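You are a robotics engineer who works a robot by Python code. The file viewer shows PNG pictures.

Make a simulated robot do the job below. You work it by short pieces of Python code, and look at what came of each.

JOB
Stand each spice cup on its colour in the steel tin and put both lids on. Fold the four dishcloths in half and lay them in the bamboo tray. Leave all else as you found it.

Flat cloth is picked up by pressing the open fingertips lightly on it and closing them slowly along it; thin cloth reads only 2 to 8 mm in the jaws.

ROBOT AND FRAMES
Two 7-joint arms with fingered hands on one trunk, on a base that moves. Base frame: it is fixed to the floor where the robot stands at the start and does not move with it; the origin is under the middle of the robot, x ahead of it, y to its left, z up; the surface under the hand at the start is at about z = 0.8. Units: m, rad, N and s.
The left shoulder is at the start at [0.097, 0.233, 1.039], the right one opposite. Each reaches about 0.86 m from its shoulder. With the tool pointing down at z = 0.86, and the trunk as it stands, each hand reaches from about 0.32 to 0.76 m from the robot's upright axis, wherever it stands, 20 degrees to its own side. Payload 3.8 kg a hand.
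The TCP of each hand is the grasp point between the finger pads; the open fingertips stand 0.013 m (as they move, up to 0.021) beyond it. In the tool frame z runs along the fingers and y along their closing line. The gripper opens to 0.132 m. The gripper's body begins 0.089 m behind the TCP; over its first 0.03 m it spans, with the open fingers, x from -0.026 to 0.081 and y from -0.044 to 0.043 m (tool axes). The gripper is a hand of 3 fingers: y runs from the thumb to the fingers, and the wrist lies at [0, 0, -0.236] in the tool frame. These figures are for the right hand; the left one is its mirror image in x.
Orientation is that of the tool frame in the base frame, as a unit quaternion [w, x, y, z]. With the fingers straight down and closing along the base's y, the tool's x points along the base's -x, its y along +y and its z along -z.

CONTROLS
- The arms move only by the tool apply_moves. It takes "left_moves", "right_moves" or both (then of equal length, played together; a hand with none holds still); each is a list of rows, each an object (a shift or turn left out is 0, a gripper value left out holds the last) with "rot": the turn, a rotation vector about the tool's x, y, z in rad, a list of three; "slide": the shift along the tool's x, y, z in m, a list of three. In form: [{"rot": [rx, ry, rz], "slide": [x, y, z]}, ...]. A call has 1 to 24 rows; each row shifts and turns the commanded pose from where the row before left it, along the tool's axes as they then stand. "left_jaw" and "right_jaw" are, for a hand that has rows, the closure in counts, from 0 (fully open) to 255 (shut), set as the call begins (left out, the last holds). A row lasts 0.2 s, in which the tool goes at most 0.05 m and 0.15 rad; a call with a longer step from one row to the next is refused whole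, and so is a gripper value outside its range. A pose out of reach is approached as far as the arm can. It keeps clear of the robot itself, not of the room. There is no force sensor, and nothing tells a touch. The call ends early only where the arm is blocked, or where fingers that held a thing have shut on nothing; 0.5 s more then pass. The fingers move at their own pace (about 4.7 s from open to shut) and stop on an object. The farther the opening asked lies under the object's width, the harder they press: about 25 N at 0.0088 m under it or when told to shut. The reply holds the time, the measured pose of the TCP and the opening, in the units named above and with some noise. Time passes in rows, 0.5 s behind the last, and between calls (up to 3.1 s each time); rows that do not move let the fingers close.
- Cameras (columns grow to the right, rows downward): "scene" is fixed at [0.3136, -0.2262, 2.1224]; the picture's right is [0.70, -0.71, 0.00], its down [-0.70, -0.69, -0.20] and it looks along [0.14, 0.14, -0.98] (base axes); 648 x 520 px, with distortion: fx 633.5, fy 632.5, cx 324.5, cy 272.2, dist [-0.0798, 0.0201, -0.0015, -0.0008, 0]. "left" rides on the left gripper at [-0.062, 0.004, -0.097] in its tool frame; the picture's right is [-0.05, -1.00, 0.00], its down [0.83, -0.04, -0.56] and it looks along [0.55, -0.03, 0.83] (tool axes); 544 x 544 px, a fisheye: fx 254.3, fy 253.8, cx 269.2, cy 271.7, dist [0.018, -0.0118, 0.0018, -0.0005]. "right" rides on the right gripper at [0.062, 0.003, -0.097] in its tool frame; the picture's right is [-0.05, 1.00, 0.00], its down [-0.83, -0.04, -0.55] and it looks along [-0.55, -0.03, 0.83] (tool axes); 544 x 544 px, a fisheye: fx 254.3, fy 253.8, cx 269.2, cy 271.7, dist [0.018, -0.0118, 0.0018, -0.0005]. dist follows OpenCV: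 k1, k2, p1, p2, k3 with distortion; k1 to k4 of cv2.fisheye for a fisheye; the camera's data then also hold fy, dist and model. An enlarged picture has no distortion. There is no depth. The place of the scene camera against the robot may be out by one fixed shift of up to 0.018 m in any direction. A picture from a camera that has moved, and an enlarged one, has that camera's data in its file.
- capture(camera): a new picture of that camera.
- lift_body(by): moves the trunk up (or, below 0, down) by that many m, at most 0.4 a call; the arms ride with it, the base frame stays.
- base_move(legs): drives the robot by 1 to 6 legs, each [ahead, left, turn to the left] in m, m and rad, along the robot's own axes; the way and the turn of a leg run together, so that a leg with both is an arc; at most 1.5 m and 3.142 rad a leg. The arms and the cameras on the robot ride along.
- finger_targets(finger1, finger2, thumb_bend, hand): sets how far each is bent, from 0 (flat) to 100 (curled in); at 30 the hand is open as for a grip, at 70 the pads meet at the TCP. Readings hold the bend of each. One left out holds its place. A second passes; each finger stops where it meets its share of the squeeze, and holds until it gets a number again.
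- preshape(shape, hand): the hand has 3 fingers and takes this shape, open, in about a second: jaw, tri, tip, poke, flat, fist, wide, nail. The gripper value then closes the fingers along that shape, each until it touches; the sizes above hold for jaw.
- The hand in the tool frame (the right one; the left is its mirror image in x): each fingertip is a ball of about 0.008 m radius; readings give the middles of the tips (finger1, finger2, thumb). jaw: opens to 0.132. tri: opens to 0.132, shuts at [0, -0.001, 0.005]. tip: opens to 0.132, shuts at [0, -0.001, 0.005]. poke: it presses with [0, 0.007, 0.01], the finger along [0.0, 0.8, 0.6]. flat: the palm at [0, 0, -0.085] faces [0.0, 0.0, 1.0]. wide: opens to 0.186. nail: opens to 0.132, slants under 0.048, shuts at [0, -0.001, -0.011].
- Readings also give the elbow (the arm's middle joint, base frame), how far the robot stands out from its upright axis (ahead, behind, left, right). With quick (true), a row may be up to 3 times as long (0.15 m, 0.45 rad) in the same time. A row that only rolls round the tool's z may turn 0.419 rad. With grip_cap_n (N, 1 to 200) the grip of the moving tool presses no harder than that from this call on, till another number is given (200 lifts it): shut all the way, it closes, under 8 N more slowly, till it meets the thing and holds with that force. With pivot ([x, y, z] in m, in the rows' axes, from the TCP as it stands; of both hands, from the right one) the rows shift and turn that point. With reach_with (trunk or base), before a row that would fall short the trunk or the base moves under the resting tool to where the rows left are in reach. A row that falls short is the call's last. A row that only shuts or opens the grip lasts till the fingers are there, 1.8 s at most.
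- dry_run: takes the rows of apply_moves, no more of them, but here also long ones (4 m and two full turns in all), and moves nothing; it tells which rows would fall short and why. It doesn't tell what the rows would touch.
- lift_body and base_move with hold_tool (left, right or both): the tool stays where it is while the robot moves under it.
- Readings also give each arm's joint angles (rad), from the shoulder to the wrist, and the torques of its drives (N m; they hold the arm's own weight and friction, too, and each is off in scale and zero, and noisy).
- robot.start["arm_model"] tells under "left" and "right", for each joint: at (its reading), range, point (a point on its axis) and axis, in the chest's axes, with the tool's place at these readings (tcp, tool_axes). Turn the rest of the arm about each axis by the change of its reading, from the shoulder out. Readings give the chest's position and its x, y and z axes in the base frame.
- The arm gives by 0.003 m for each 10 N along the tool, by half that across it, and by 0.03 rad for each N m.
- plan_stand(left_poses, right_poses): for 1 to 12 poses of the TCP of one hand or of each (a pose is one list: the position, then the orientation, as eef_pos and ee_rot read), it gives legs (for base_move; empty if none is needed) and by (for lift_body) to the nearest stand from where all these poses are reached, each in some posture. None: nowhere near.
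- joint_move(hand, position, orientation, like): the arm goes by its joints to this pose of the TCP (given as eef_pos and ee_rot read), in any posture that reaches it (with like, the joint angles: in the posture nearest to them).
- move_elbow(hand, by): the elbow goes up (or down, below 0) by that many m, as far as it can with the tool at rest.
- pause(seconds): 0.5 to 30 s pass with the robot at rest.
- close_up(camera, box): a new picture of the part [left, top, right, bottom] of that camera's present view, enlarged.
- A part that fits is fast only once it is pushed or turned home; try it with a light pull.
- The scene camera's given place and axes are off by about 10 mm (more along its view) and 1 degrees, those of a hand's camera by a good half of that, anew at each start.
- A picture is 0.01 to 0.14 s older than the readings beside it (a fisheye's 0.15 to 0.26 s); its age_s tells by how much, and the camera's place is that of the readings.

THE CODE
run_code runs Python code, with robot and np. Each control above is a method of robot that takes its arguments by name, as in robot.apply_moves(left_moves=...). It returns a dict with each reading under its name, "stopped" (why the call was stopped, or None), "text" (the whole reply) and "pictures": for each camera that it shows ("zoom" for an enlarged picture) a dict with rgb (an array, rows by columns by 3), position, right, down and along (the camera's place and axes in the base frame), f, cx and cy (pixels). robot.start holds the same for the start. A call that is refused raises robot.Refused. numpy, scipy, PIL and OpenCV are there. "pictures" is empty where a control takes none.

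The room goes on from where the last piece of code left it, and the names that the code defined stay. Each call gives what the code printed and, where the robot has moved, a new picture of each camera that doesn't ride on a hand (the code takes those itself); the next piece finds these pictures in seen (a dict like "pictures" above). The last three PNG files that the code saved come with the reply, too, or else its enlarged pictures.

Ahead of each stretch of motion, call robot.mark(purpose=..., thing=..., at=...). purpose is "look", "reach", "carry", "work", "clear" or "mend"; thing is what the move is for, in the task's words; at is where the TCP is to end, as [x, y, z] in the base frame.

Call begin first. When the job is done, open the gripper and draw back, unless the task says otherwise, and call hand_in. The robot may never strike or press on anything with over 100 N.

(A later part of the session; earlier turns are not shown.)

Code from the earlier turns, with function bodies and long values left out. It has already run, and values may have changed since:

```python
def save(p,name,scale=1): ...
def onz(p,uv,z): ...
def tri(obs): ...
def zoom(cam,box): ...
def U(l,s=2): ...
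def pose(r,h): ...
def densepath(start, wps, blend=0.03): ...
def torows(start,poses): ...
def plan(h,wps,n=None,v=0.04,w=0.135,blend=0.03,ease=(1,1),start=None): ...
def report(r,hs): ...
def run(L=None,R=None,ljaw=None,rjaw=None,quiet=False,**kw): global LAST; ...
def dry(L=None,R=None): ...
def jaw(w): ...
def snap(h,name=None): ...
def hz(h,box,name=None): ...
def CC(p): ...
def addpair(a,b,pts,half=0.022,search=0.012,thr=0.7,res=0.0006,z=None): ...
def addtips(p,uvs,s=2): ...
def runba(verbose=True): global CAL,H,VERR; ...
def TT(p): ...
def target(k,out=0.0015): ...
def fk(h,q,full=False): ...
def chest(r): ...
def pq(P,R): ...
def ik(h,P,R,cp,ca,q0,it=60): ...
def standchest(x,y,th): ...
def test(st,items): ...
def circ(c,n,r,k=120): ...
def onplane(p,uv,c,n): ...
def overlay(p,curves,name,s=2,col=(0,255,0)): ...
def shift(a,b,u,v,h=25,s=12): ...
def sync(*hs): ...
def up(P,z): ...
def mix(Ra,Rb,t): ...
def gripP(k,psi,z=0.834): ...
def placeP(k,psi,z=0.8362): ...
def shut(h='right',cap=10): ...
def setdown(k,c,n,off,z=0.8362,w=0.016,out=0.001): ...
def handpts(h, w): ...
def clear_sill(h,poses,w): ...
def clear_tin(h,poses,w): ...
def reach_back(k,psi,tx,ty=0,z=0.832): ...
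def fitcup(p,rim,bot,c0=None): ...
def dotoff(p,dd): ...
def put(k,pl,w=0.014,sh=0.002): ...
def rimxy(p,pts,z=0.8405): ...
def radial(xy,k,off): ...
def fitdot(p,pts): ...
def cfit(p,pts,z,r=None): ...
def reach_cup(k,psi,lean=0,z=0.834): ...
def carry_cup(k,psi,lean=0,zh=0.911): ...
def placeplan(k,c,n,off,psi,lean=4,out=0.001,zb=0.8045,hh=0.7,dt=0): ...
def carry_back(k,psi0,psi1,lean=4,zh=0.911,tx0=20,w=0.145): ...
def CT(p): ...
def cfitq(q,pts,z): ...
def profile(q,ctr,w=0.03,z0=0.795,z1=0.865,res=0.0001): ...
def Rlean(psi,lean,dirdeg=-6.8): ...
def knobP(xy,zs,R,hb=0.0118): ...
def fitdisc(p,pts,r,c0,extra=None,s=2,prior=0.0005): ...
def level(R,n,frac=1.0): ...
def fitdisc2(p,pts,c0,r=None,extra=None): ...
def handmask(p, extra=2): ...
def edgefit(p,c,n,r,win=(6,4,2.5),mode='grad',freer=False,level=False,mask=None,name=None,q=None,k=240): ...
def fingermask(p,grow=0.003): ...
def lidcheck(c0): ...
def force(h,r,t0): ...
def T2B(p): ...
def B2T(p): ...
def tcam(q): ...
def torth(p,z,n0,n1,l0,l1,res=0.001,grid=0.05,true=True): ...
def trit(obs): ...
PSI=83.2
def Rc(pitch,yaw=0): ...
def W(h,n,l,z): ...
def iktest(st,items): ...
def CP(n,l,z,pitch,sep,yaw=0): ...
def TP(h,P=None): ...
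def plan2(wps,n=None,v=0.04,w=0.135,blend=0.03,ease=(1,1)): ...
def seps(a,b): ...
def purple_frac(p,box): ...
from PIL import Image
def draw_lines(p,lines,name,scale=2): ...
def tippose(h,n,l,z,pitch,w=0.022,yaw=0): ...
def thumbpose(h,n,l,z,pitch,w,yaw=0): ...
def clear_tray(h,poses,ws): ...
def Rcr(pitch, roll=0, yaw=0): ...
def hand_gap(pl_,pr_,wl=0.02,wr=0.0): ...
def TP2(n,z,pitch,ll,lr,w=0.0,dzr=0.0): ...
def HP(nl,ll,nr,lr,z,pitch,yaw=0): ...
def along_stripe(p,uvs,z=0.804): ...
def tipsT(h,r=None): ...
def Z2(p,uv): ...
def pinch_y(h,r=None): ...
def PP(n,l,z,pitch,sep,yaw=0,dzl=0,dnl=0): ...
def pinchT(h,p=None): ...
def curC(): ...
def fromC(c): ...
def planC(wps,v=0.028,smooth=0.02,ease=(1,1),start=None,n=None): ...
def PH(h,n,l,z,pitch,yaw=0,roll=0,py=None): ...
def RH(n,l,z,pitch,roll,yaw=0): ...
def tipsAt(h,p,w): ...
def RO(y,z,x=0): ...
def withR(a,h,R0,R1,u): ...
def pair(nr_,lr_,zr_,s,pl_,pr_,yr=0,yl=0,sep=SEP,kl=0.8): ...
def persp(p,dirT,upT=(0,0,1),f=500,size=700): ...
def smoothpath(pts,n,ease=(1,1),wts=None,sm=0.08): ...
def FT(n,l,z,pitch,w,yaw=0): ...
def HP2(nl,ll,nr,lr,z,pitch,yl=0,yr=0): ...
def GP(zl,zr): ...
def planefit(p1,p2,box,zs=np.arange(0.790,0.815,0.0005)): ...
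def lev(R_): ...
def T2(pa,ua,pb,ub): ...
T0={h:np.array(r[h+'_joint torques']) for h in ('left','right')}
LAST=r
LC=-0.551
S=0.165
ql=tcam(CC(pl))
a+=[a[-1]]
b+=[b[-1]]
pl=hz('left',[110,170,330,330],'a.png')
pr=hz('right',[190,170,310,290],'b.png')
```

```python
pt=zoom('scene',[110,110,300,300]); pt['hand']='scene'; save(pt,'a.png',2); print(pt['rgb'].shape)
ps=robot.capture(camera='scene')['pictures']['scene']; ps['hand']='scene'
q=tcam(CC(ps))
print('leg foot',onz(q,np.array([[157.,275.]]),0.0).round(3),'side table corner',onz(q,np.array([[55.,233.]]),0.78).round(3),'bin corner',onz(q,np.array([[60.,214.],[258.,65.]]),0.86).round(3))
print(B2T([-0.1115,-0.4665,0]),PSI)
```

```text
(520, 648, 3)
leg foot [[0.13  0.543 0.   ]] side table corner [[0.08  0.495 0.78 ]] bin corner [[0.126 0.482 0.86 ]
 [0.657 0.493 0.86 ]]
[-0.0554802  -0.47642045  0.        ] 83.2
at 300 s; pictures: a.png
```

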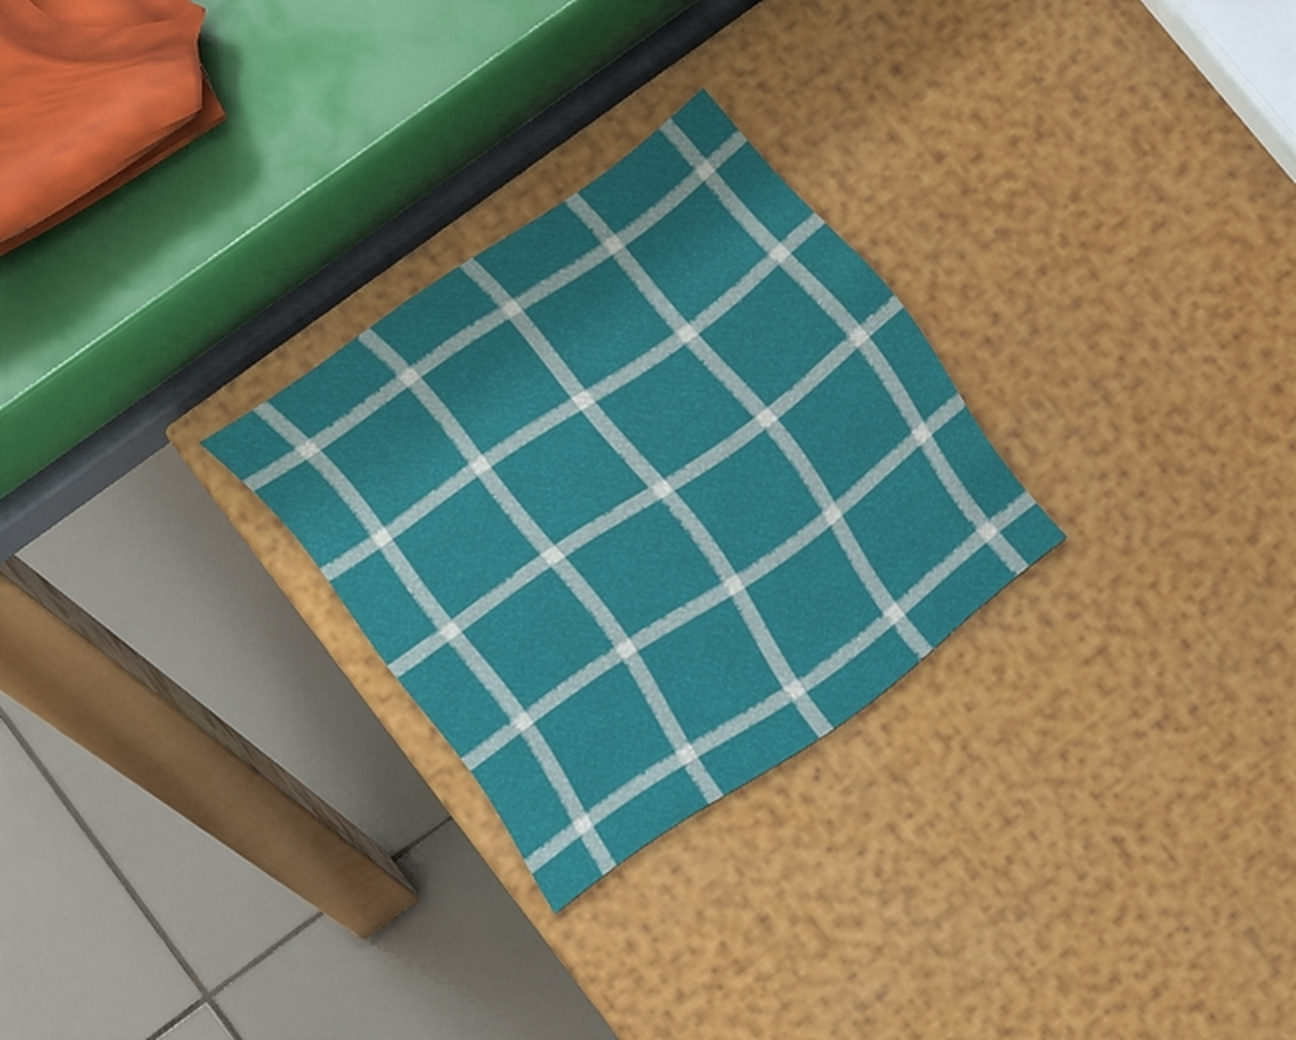

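```python
qt=tcam(CC(pt))
rows={'xL1':[[245,488],[308,448],[408,376],[513,308],[612,243],[706,170],[742,133]],
      'xL2':[[325,576],[383,538],[480,466],[584,400],[686,333],[779,251],[820,217]],
      'x3':[[393,672],[452,630],[553,555],[662,488],[766,417],[859,335],[899,300]],
      'xR2':[[466,765],[523,720],[626,649],[734,584],[834,515],[921,433],[963,400]],
      'xR1':[[529,868],[582,825],[686,752],[795,690],[893,612],[988,531],[1033,497]]}
for k,v in rows.items():
    X=onz(qt,U(v),0.805); s=np.r_[0,np.cumsum(np.linalg.norm(np.diff(X[:,:2],axis=0),axis=1))]
    print(k,'gaps',(np.diff(s)*1000).round(1),'len',s[-1].round(4),'mid',np.interp(s[-1]/2,s,X[:,0]).round(4),np.interp(s[-1]/2,s,X[:,1]).round(4),'stripe',X[3,:2].round(4))
print('edges',onz(qt,U([[467,261],[826,733]]),0.805).round(4).tolist(),'corners',onz(qt,U([[201,443],[703,89],[1066,538],[556,912]]),0.805).round(3).tolist())
```

```text
xL1 gaps [29.6 49.2 50.3 48.  48.8 21.5] len 0.2475 mid 0.3829 0.4363 stripe [0.3883 0.436 ]
xL2 gaps [27.3 48.  49.2 49.2 50.7 21.9] len 0.2463 mid 0.3864 0.386 stripe [0.3878 0.3859]
x3 gaps [28.4 49.7 50.8 50.5 50.4 21.8] len 0.2515 mid 0.3874 0.3363 stripe [0.3905 0.336 ]
xR2 gaps [28.3 49.1 49.8 48.4 48.3 21.6] len 0.2455 mid 0.3849 0.2861 stripe [0.3893 0.2856]
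xR1 gaps [26.4 49.5 49.1 49.6 50.  22.7] len 0.2473 mid 0.3809 0.2355 stripe [0.3822 0.2353]
edges [[0.3855, 0.4643, 0.805], [0.3813, 0.2136, 0.805]] corners [[0.256, 0.468, 0.805], [0.505, 0.465, 0.805], [0.504, 0.218, 0.805], [0.256, 0.222, 0.805]]
at 300 s; pictures: none, as the robot has not moved
```

```python
PY={'left':0,'right':0}
DL=0.61
c=curC(); print(c.round(3))
wps=[(0.590,LC,0.866,34,S),(0.535,LC+0.01,0.893,24,S),(0.47,LC+0.09,0.935,12,S),(0.405,0.339-DL,0.950,2,0.164)]
a,b,C=planC(wps,v=0.038,smooth=0.03)
print(len(a),C[:,:4].round(3))
for h,p in (('left',a),('right',b)): print(h,clear_sill(h,p,0.028),clear_tray(h,p,[0.028]*len(p)).min(),clear_tin(h,p,0.028).min())
a2=a+[PH('left',0.384,0.421-DL,0.86,1,0),PH('left',0.384,0.421-DL,0.81,1,0)]
b2=b+[PH('right',0.384,0.257-DL,0.86,1,-7),PH('right',0.384,0.257-DL,0.81,1,-7)]
d=dry(L=a2,R=b2)
```

```text
[ 0.633 -0.551  0.847 40.     0.165 -0.004 -0.003  0.   ]
13 [[ 0.618 -0.551  0.853 37.945]
 [ 0.59  -0.55   0.866 33.909]
 [ 0.558 -0.545  0.882 28.157]
 [ 0.529 -0.533  0.897 22.862]
 [ 0.507 -0.507  0.911 18.849]
 [ 0.486 -0.48   0.925 14.883]
 [ 0.467 -0.451  0.935 11.561]
 [ 0.455 -0.417  0.938  9.674]
 [ 0.443 -0.382  0.941  7.847]
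 [ 0.431 -0.347  0.944  6.02 ]
 [ 0.419 -0.313  0.947  4.192]
 [ 0.41  -0.285  0.949  2.731]
 [ 0.405 -0.271  0.95   2.   ]]
left [ 19  21  39  61  79  96 112 122 133 143 153 162 166] 31 57
right [ 13  20  41  64  82  99 115 125 136 146 157 165 169] 33 113
every row is in reach
left fingertips at the last pose, as now bent (base frame): [[0.344, -0.219, 0.802], [0.342, -0.243, 0.802], [0.38, -0.235, 0.803]]
right fingertips at the last pose, as now bent (base frame): [[0.318, -0.403, 0.806], [0.324, -0.379, 0.805], [0.357, -0.4, 0.807]]
at 300 s; pictures: scene
```

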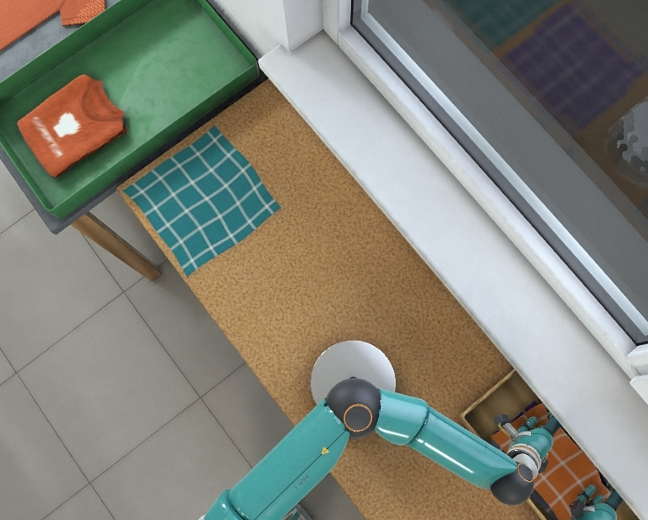

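```python
wps=[(0.622,LC,0.8555,39,S),(0.588,LC,0.870,33,S),(0.535,LC+0.01,0.896,24,S),(0.47,LC+0.09,0.935,12,S),(0.400,0.339-DL,0.945,2,0.164)]
a,b,C=planC(wps,v=0.036,smooth=0.012)
print(len(a),C[:3,:4].round(3))
for h,p in (('left',a),('right',b)): print(h,clear_sill(h,p,0.028),clear_tray(h,p,[0.028]*len(p)).min(),clear_tin(h,p,0.028).min())
assert clear_sill('right',b,0.028).min()>=10
robot.mark(purpose="clear",thing="folded orange dishcloth",at=list(map(float,a[-1][0])))
r=run(L=a,R=b,ljaw=jaw(0.028),rjaw=jaw(0.028))
pz=zoom('scene',[450,370,648,520]); pz['hand']='scene'; save(pz,'a.png',2)
```

```text
14 [[ 0.622 -0.551  0.855 38.828]
 [ 0.595 -0.551  0.867 34.31 ]
 [ 0.565 -0.547  0.881 29.101]]
left [ 15  16  33  56  72  89 105 117 127 137 148 158 166 171] 35 54
right [ 12  16  35  59  75  92 108 120 130 141 151 161 170 174] 35 110
14 rows
left pos [ 0.376  -0.2347  0.9415] err [-0.0008  0.0003 -0.0005] rerr [ 0.002  0.001 -0.002] w 0.0283 q [2.346, 1.632, -1.484, 2.014, -1.222, 1.63, 0.885]
right pos [ 0.3539 -0.3967  0.9459] err [-0.0005  0.0007 -0.0003] rerr [-0.005 -0.     0.001] w 0.0274 q [2.424, 0.41, -1.299, 1.358, 1.838, -1.674, -1.637]
t 303.3 stopped None chest [-0.0604, -0.4772, 1.0298]
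at 303 s; pictures: scene, a.png
```

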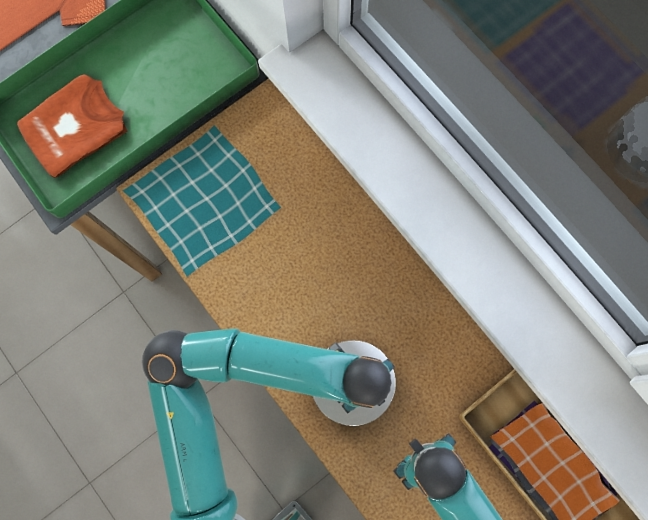

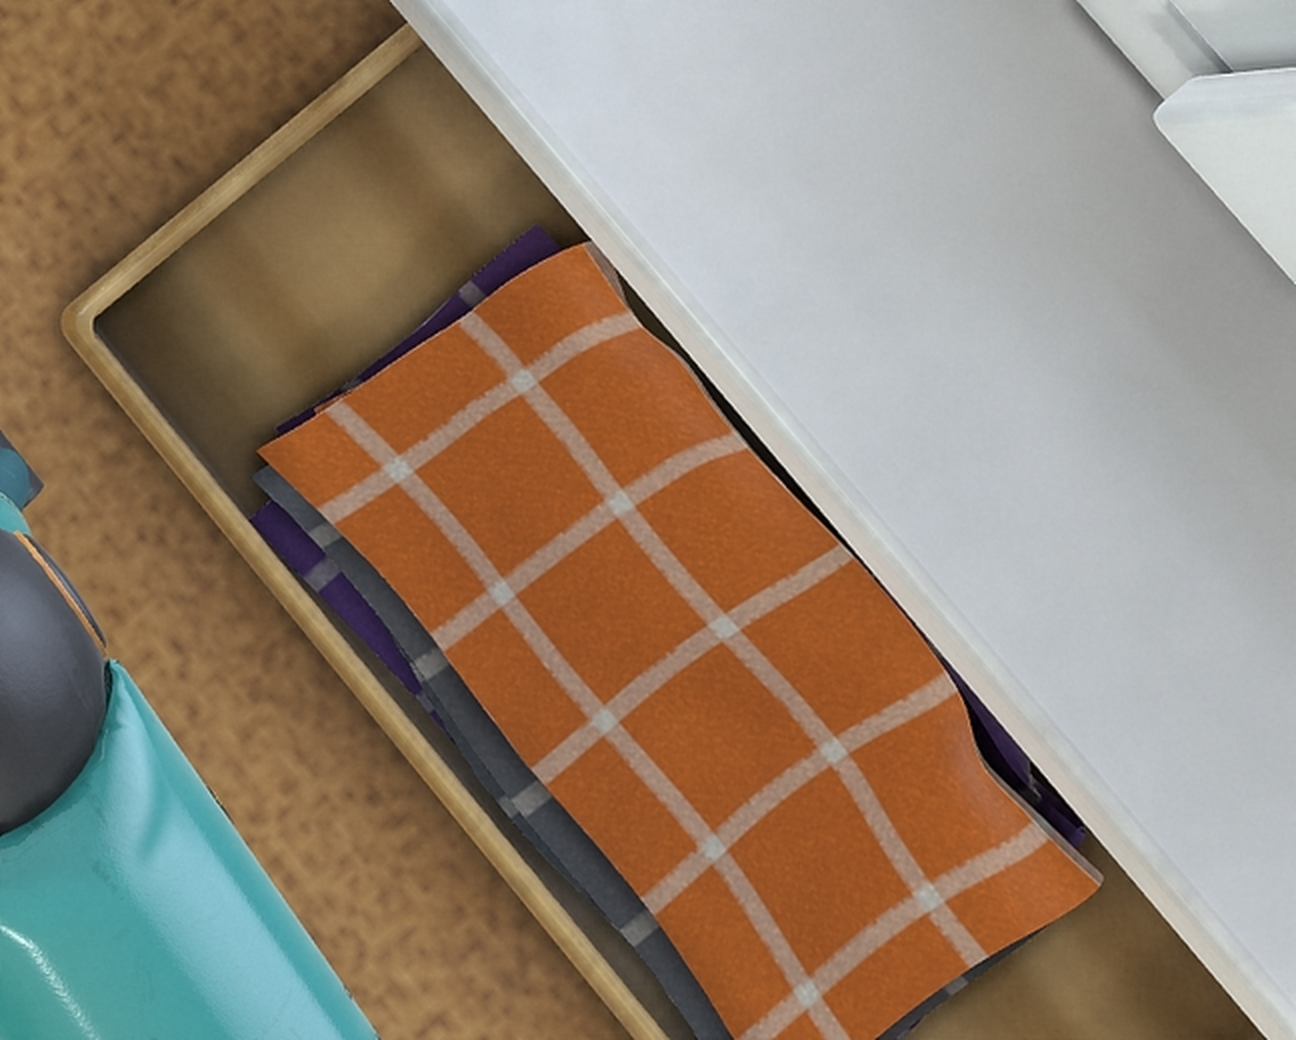

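```python
p=snap('right','a.png'); p=snap('left','b.png')
print(B2T(LAST['left_elbow']).round(3),B2T(LAST['right_elbow']).round(3),LAST['stands out'],LAST['robot x, y, heading'])
q=tcam(CC(ps)); print(onz(q,np.array([[0.,0.],[0,150],[0,260],[0,400],[100,0]]),0.8).round(2).tolist())
```

```text
[0.186 0.023 1.143] [ 0.344 -0.644  1.144] [0.52, 0.28, 0.58, 0.3] [-0.1114, -0.4665, -0.114]
[[0.29, 1.07, 0.8], [0.09, 0.73, 0.8], [-0.05, 0.51, 0.8], [-0.21, 0.26, 0.8], [0.48, 0.91, 0.8]]
at 303 s; pictures: a.png, b.png
```

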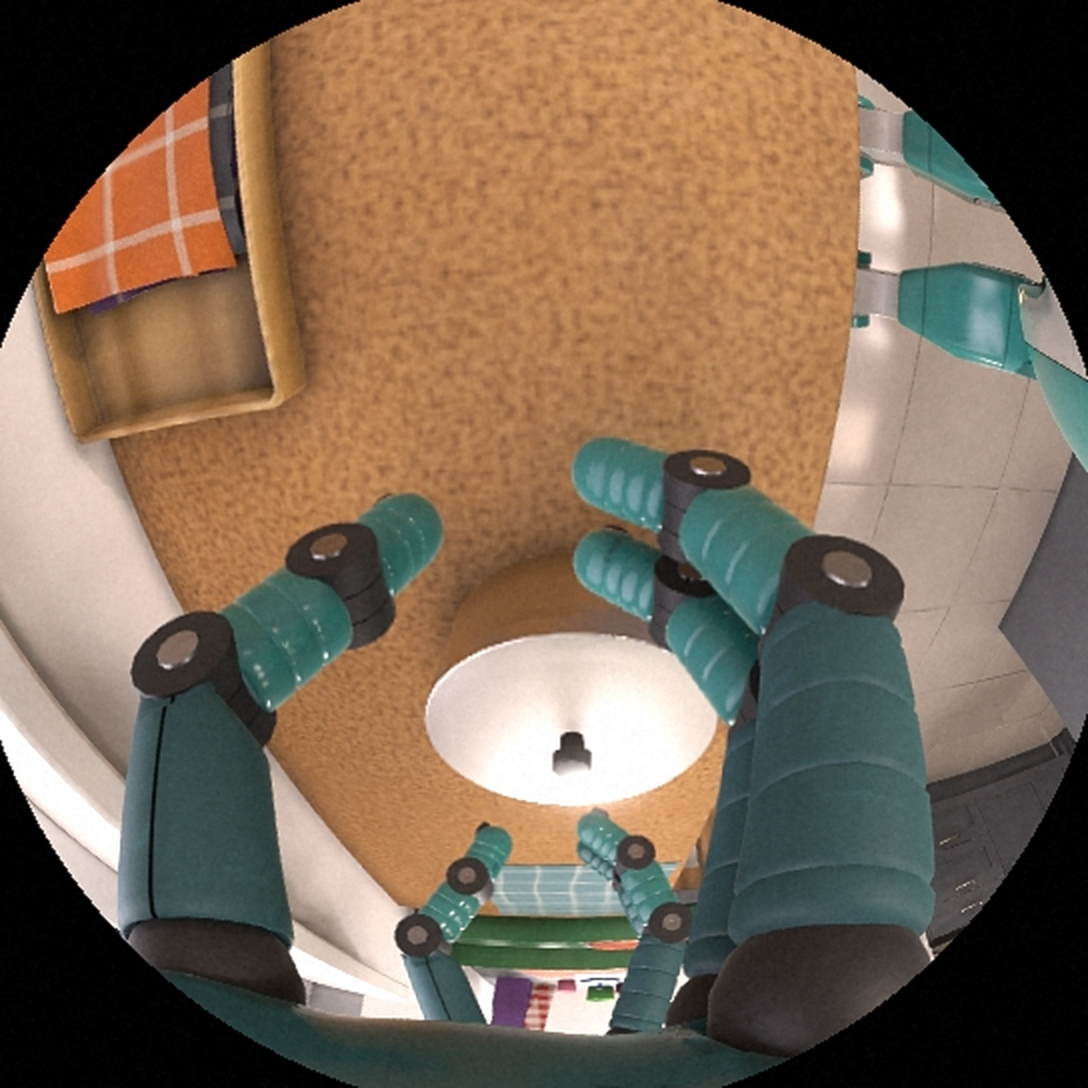

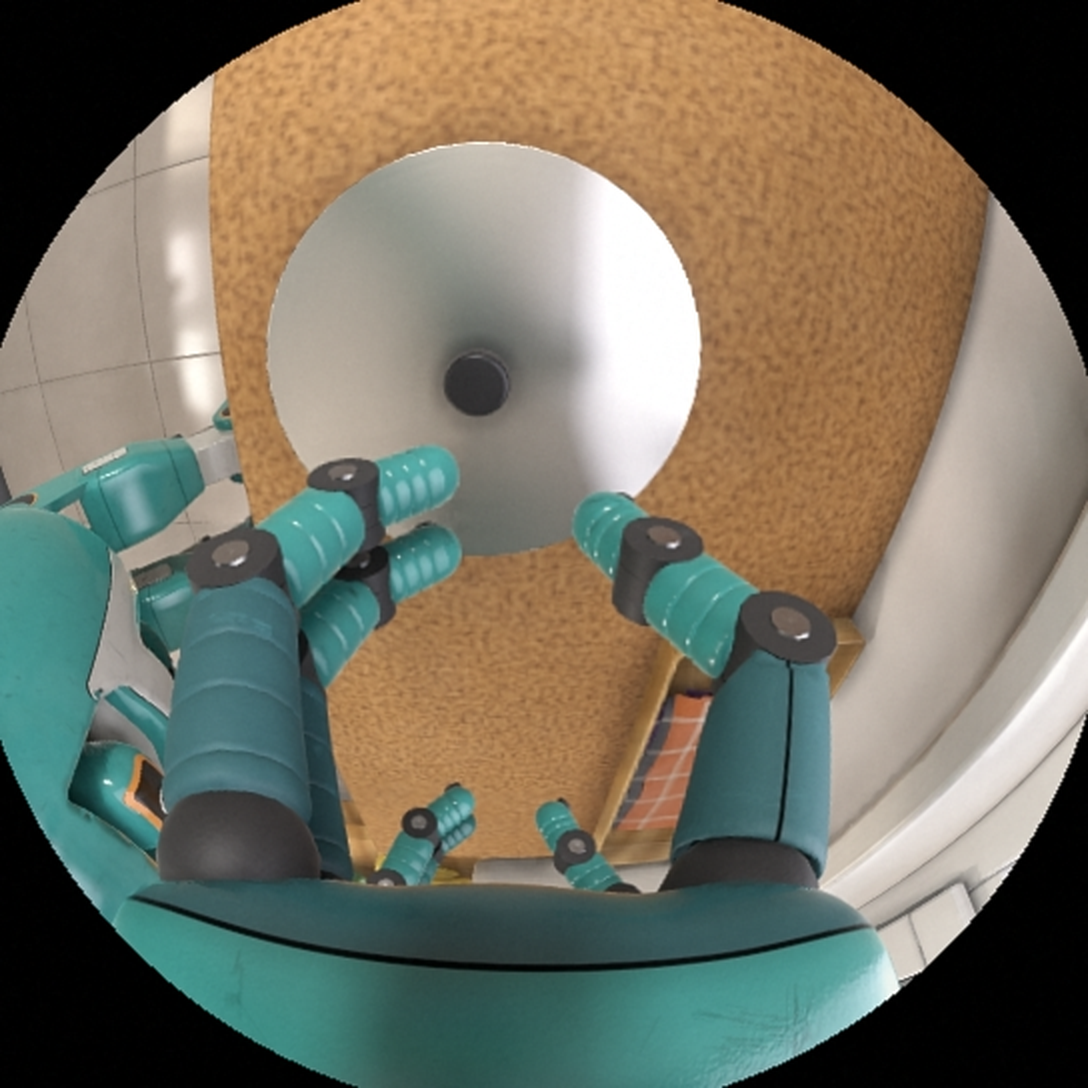

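```python
x,y,th=LAST['robot x, y, heading']; d=T2B([0,DL,0])[:2]-T2B([0,0,0])[:2]
leg=[float(d@[np.cos(th),np.sin(th)]),float(d@[-np.sin(th),np.cos(th)]),0.0]; print(leg)
robot.mark(purpose="reach",thing="teal dishcloth",at=list(map(float,W('left',0.400,0.421,0.945))))
r=robot.base_move(legs=[leg]); LAST=r; sync(); print(r['stopped'],r['robot x, y, heading'],r['time'],TP('left').round(4),TP('right').round(4))
pl=hz('left',[110,100,430,420],'a.png'); pr=hz('right',[110,100,430,420],'b.png')
```

```text
[0.002856246935606182, 0.6099933129579723, 0.0]
None [-0.0443, 0.1244, -0.119] 309.1 [0.3999 0.411  0.9451] [0.399  0.2474 0.945 ]
at 309 s; pictures: scene, a.png, b.png
```

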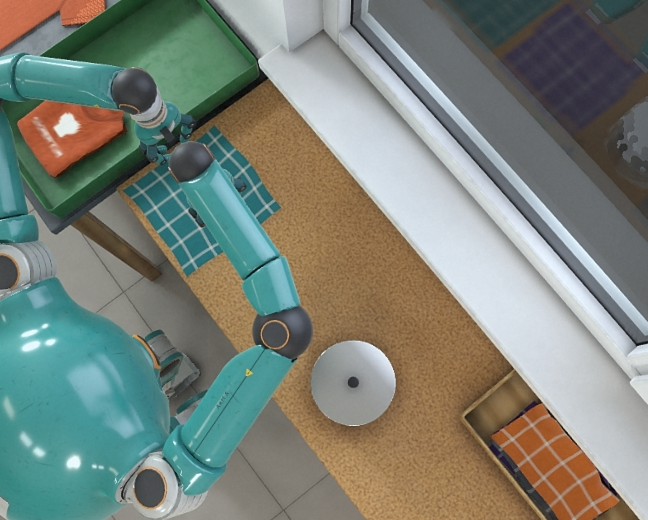

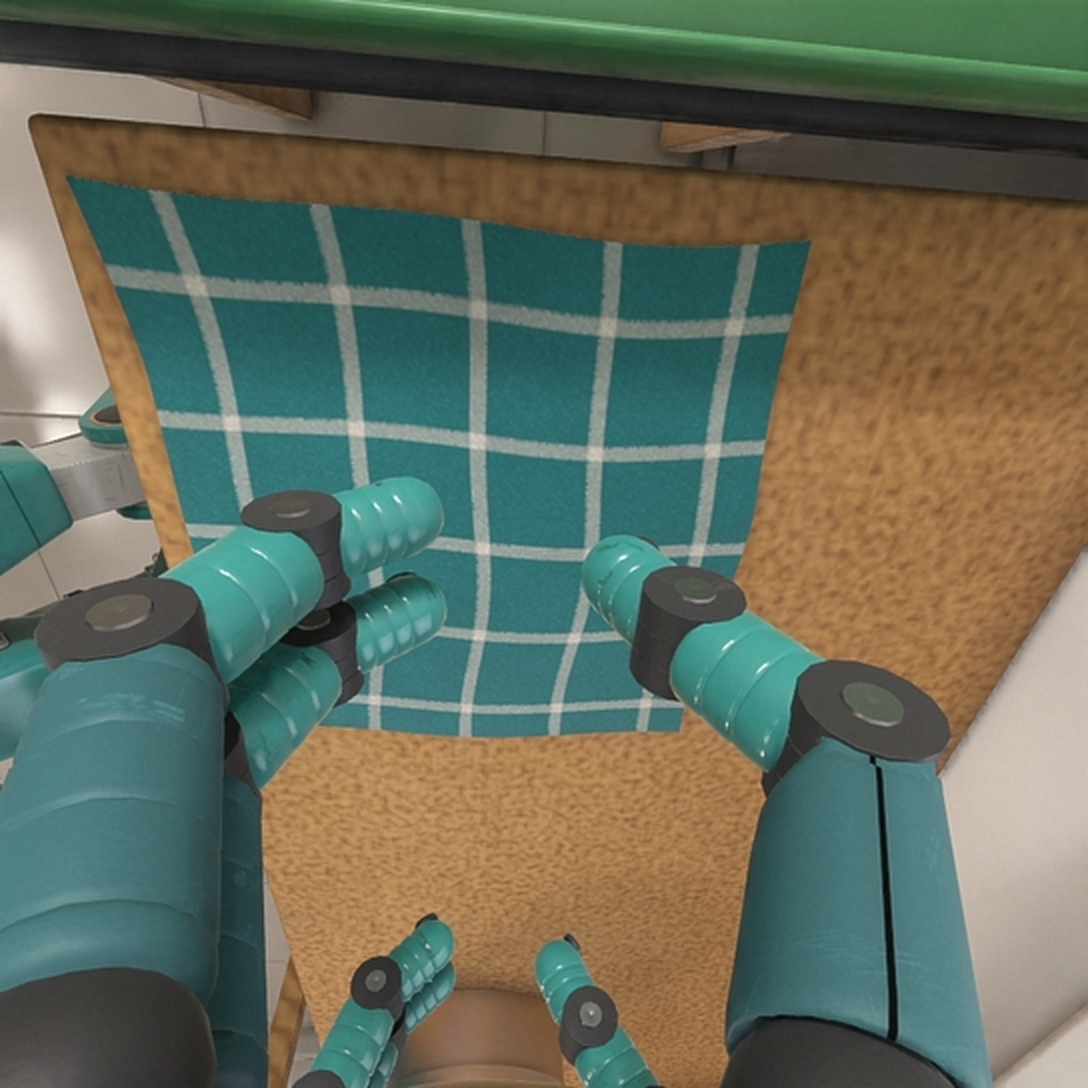

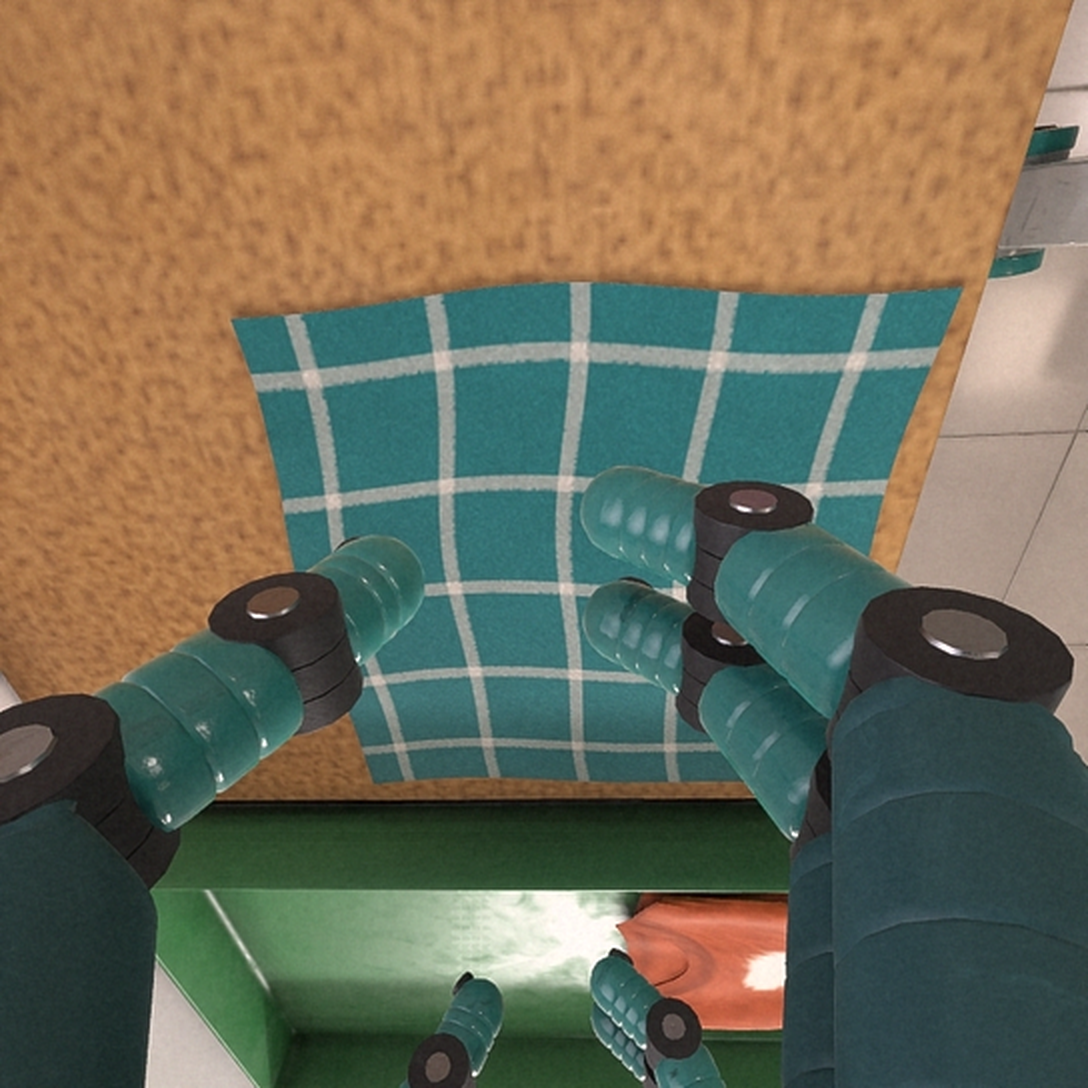

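```python
ql=tcam(CC(pl)); qr=tcam(CC(pr))
Lp={'xL1':[[107,277],[196,286],[342,295],[478,309],[609,328],[735,327],[789,323]],'xL2':[[157,418],[231,423],[357,428],[479,441],[595,454],[711,451],[765,446]]}
Rp={'xR1':[[938,356],[857,361],[720,361],[580,351],[443,362],[311,379],[254,383]],'xR2':[[886,487],[816,490],[692,486],[567,483],[447,485],[333,501],[284,507]]}
for k,v in Lp.items(): print(k); along_stripe(pl,v,0.805)
for k,v in Rp.items(): print(k); along_stripe(pr,v,0.805)
for nm,u1,u2 in [('mid xL1',[478,309],[580,747]),('mid xL2',[479,441],[574,674]),('mid x3',[483,548],[566,590]),('mid xR2',[480,636],[567,483]),('mid xR1',[467,708],[580,351]),('far xL1',[609,328],[488,742]),('far2 xL1',[735,327],[402,748]),('near xR1',[375,703],[720,361]),('far xR1',[556,709],[443,362]),('far2 xR1',[645,705],[311,379])]:
    X,e=tri([(ql,U([u1])),(qr,U([u2]))]); print(nm,X.round(4),np.round(e,4))
print(onz(ql,U([[471,221]]),0.805),onz(qr,U([[580,282]]),0.805))
```

```text
xL1
left n [0.262  0.2913 0.3413 0.3895 0.4381 0.4856 0.5058] l [0.4455 0.4444 0.4442 0.4423 0.4384 0.4412 0.4437] gaps [29.3 50.  48.2 48.7 47.6 20.4] len 0.2442
  mid n 0.3841  stripe-mid 0.0054  tips [[0.38, 0.4236, 0.9362], [0.3803, 0.3992, 0.9353], [0.4252, 0.411, 0.9386]]  tipmid 0.4027  TCP [0.4019 0.4113 0.9421]
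xL2
left n [0.2653 0.293  0.3417 0.3901 0.4382 0.4869 0.5093] l [0.3968 0.3961 0.3963 0.3931 0.3897 0.3931 0.3962] gaps [27.7 48.6 48.5 48.2 48.8 22.7] len 0.2445
  mid n 0.3875  stripe-mid 0.0026  tips [[0.38, 0.4236, 0.9362], [0.3803, 0.3992, 0.9353], [0.4252, 0.411, 0.9386]]  tipmid 0.4027  TCP [0.4019 0.4113 0.9421]
xR1
right n [0.2542 0.2822 0.3308 0.381  0.431  0.4813 0.5033] l [0.2471 0.2475 0.2452 0.2393 0.2407 0.2444 0.2448] gaps [27.9 48.6 50.6 50.  50.5 22. ] len 0.2496
  mid n 0.3787  stripe-mid 0.0023  tips [[0.3757, 0.2352, 0.9408], [0.3762, 0.2596, 0.939], [0.4217, 0.2479, 0.9431]]  tipmid 0.3988  TCP [0.398  0.2478 0.9462]
xR2
right n [0.2595 0.2869 0.3367 0.3872 0.4363 0.4853 0.5069] l [0.297  0.2972 0.2933 0.2899 0.2887 0.2939 0.2958] gaps [27.4 49.9 50.6 49.1 49.2 21.7] len 0.248
  mid n 0.3833  stripe-mid 0.0039  tips [[0.3757, 0.2352, 0.9408], [0.3762, 0.2596, 0.939], [0.4217, 0.2479, 0.9431]]  tipmid 0.3988  TCP [0.398  0.2478 0.9462]
mid xL1 [0.3872 0.4427 0.8071] [0.0024 0.0024]
mid xL2 [0.3884 0.3929 0.8042] [0.0016 0.0016]
mid x3 [0.3907 0.3428 0.8035] [0.0014 0.0014]
mid xR2 [0.3891 0.2913 0.8015] [0.0019 0.0019]
mid xR1 [0.3825 0.2403 0.7999] [0.0017 0.0017]
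far xL1 [0.4363 0.4388 0.8064] [0.0015 0.0015]
far2 xL1 [0.4837 0.4417 0.8072] [0.001 0.001]
near xR1 [0.3328 0.2455 0.8028] [0.0025 0.0025]
far xR1 [0.4325 0.2416 0.801 ] [0.0007 0.0007]
far2 xR1 [0.4828 0.2453 0.8012] [0.0001 0.0001]
[[0.38698291 0.46938621 0.805     ]] [[0.38057455 0.21710045 0.805     ]]
at 309 s; pictures: none, as the robot has not moved
```

```python
TL=(0.3845,0.425); TR=(0.3825,0.261)
a=plan('left',[PH('left',TL[0],TL[1],0.87,1,0),PH('left',TL[0],TL[1],0.823,1,0)],n=6,blend=0.03)
b=plan('right',[PH('right',TR[0],TR[1],0.87,0.8,-7),PH('right',TR[0],TR[1],0.823,0.8,-7)],n=6,blend=0.03)
robot.mark(purpose="reach",thing="teal dishcloth",at=list(map(float,W('left',TL[0],TL[1],0.811))))
r=run(L=a,R=b)
for h in ('left','right'): T0[h]=np.array(r[h+'_joint torques']); print(h,tipsT(h).round(4).tolist())
pl=hz('left',[170,130,370,400],'a.png'); pr=hz('right',[170,130,370,400],'b.png')
pl2=hz('left',[200,360,320,480]); pr2=hz('right',[210,370,330,490])
Image.fromarray(np.hstack([pl2['rgb'],pr2['rgb']])).save('c.png')
```

```text
6 rows
left pos [0.4342 0.3762 0.82  ] err [ 0.0001 -0.0003  0.    ] rerr [-0.    -0.001 -0.007] w 0.0283 q [2.129, 1.672, -1.614, 2.149, -1.421, 1.346, 0.902]
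right pos [0.4103 0.2147 0.8238] err [ 0.0006  0.0003 -0.0004] rerr [ 0.001 -0.003 -0.   ] w 0.0274 q [2.26, 0.346, -1.424, 1.454, 1.71, -1.484, -1.426]
t 310.7 stopped None chest [0.0099, 0.1199, 1.0297]
left [[0.3647, 0.4373, 0.8144], [0.3648, 0.4129, 0.8135], [0.4098, 0.4246, 0.8162]]
right [[0.3583, 0.2521, 0.8187], [0.3617, 0.2763, 0.8171], [0.4055, 0.2591, 0.8203]]
at 311 s; pictures: scene, a.png, b.png, c.png
```

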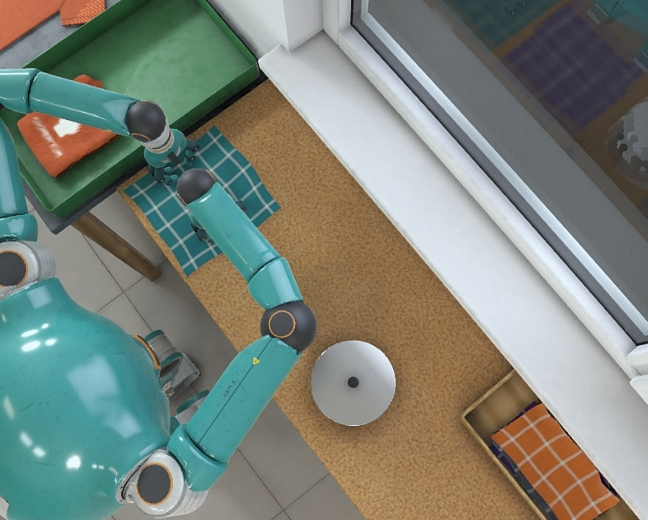

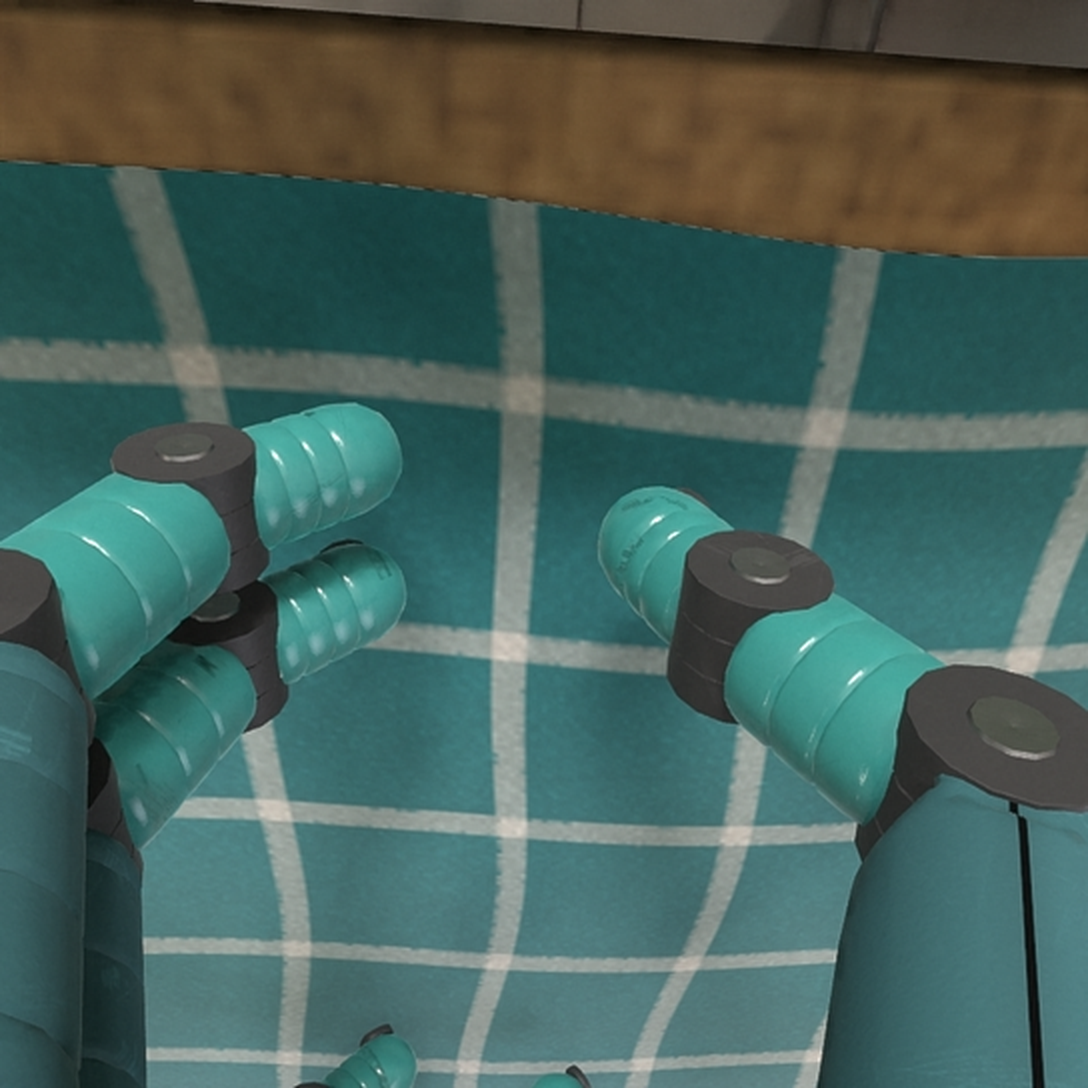

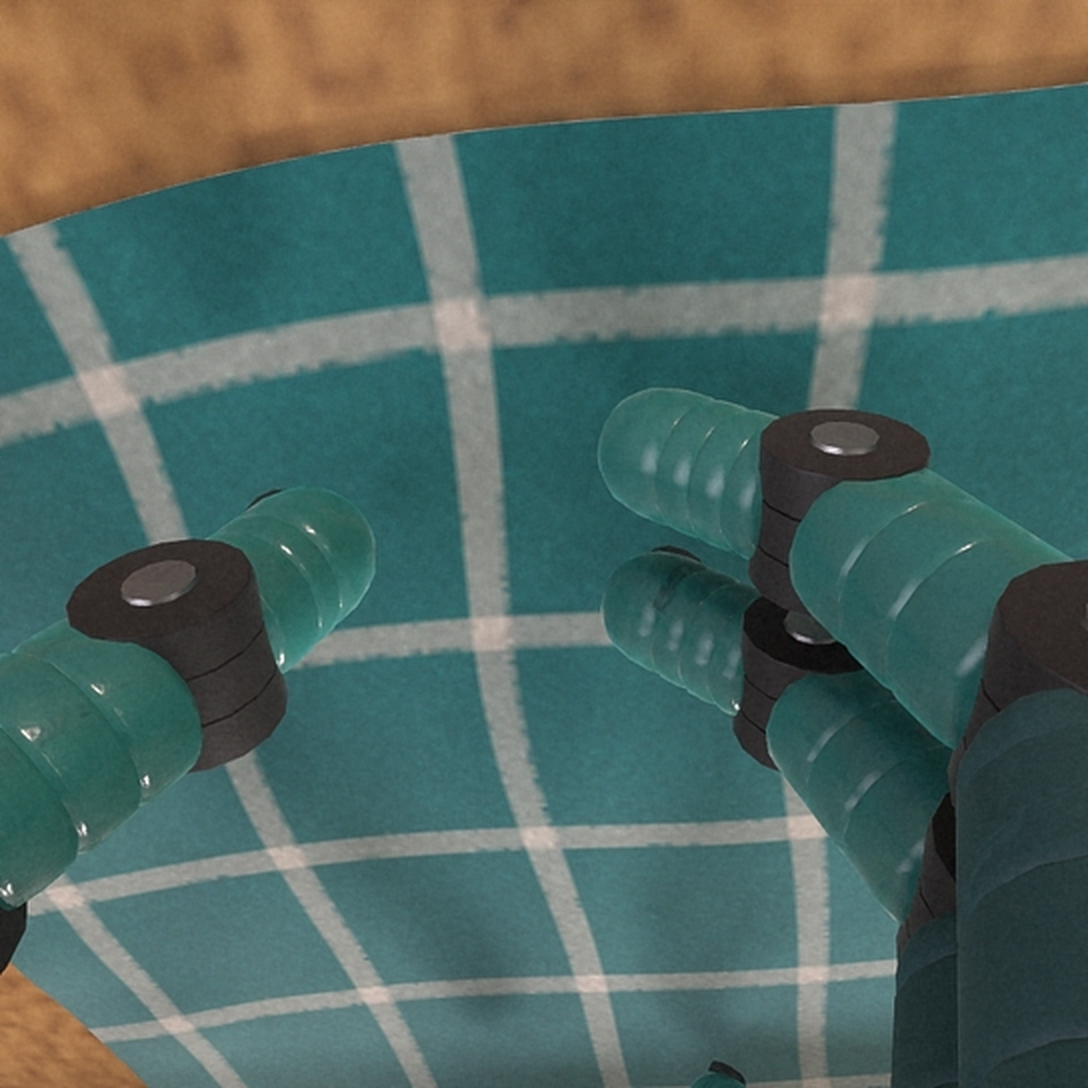

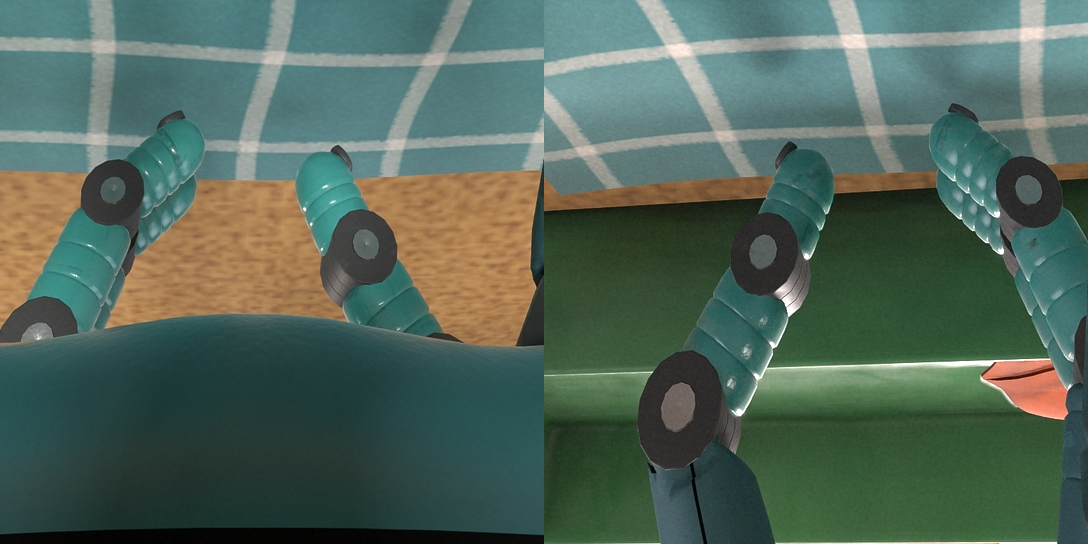

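```python
ql=tcam(CC(pl)); qr=tcam(CC(pr))
for z in (0.800,0.805):
    print('L',z,onz(ql,U([[522,393],[517,520],[510,647],[196,368],[826,428]]),z).round(4).tolist())
    print('R',z,onz(qr,U([[461,322],[480,500],[491,632],[849,300],[108,391]]),z).round(4).tolist())
for h in ('left','right'): print(h,B2T(pose(LAST,h)[0]).round(4),lev(pose(LAST,h)[1]))
```

```text
L 0.8 [[0.389, 0.4417, 0.8], [0.3892, 0.4193, 0.8], [0.3891, 0.3923, 0.8], [0.3404, 0.4434, 0.8], [0.4375, 0.438, 0.8]]
R 0.8 [[0.382, 0.2395, 0.8], [0.3854, 0.2664, 0.8], [0.389, 0.2912, 0.8], [0.3315, 0.2455, 0.8], [0.4328, 0.2405, 0.8]]
L 0.805 [[0.3888, 0.4437, 0.805], [0.389, 0.4222, 0.805], [0.3889, 0.3963, 0.805], [0.3422, 0.4454, 0.805], [0.4354, 0.4402, 0.805]]
R 0.805 [[0.3812, 0.238, 0.805], [0.3844, 0.2637, 0.805], [0.3879, 0.2875, 0.805], [0.3329, 0.2437, 0.805], [0.4298, 0.2389, 0.805]]
left [0.3866 0.425  0.82  ] (1.06, 0.01)
right [0.382  0.2618 0.8238] (0.97, -0.12)
at 311 s; pictures: none, as the robot has not moved
```

```python
TL=(0.3842,0.425); TR=(0.3823,0.261)
a=[PH('left',TL[0],TL[1],z,1,0) for z in (0.817,0.8125,0.8102)]
b=[PH('right',TR[0],TR[1],z,0.8,-7) for z in (0.817,0.8125,0.8105)]
r=run(L=a,R=b)
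for h in ('left','right'): print(h,force(h,r,T0[h]),tipsT(h).round(4).tolist(),r[h+'_bend'])
pl=hz('left',[170,130,370,400],'a.png'); pr=hz('right',[170,130,370,400],'b.png')
pl2=hz('left',[220,375,300,445]); pr2=hz('right',[245,385,325,455])
Image.fromarray(np.hstack([pl2['rgb'],pr2['rgb']])).save('c.png')
```

```text
3 rows
left pos [0.4329 0.3766 0.8117] err [-0.0009  0.0001  0.0045] rerr [-0.002  0.001 -0.007] w 0.0293 q [2.107, 1.667, -1.62, 2.147, -1.435, 1.326, 0.902]
right pos [0.409  0.215  0.8157] err [-0.0005  0.0006  0.004 ] rerr [ 0.004 -0.001 -0.   ] w 0.028 q [2.244, 0.342, -1.429, 1.457, 1.696, -1.471, -1.424]
t 311.6 stopped None chest [0.0085, 0.1195, 1.0299]
left [  3.2  -1.4 -10.3] [[0.3633, 0.4376, 0.8061], [0.3636, 0.4136, 0.8063], [0.4084, 0.4248, 0.8079]] [62.0, 62.0, 61.0]
right [ 0.3  2.1 -8.1] [[0.3585, 0.2524, 0.8099], [0.361, 0.2764, 0.8101], [0.4042, 0.2592, 0.8121]] [62.0, 62.0, 62.0]
at 312 s; pictures: scene, a.png, b.png, c.png
```

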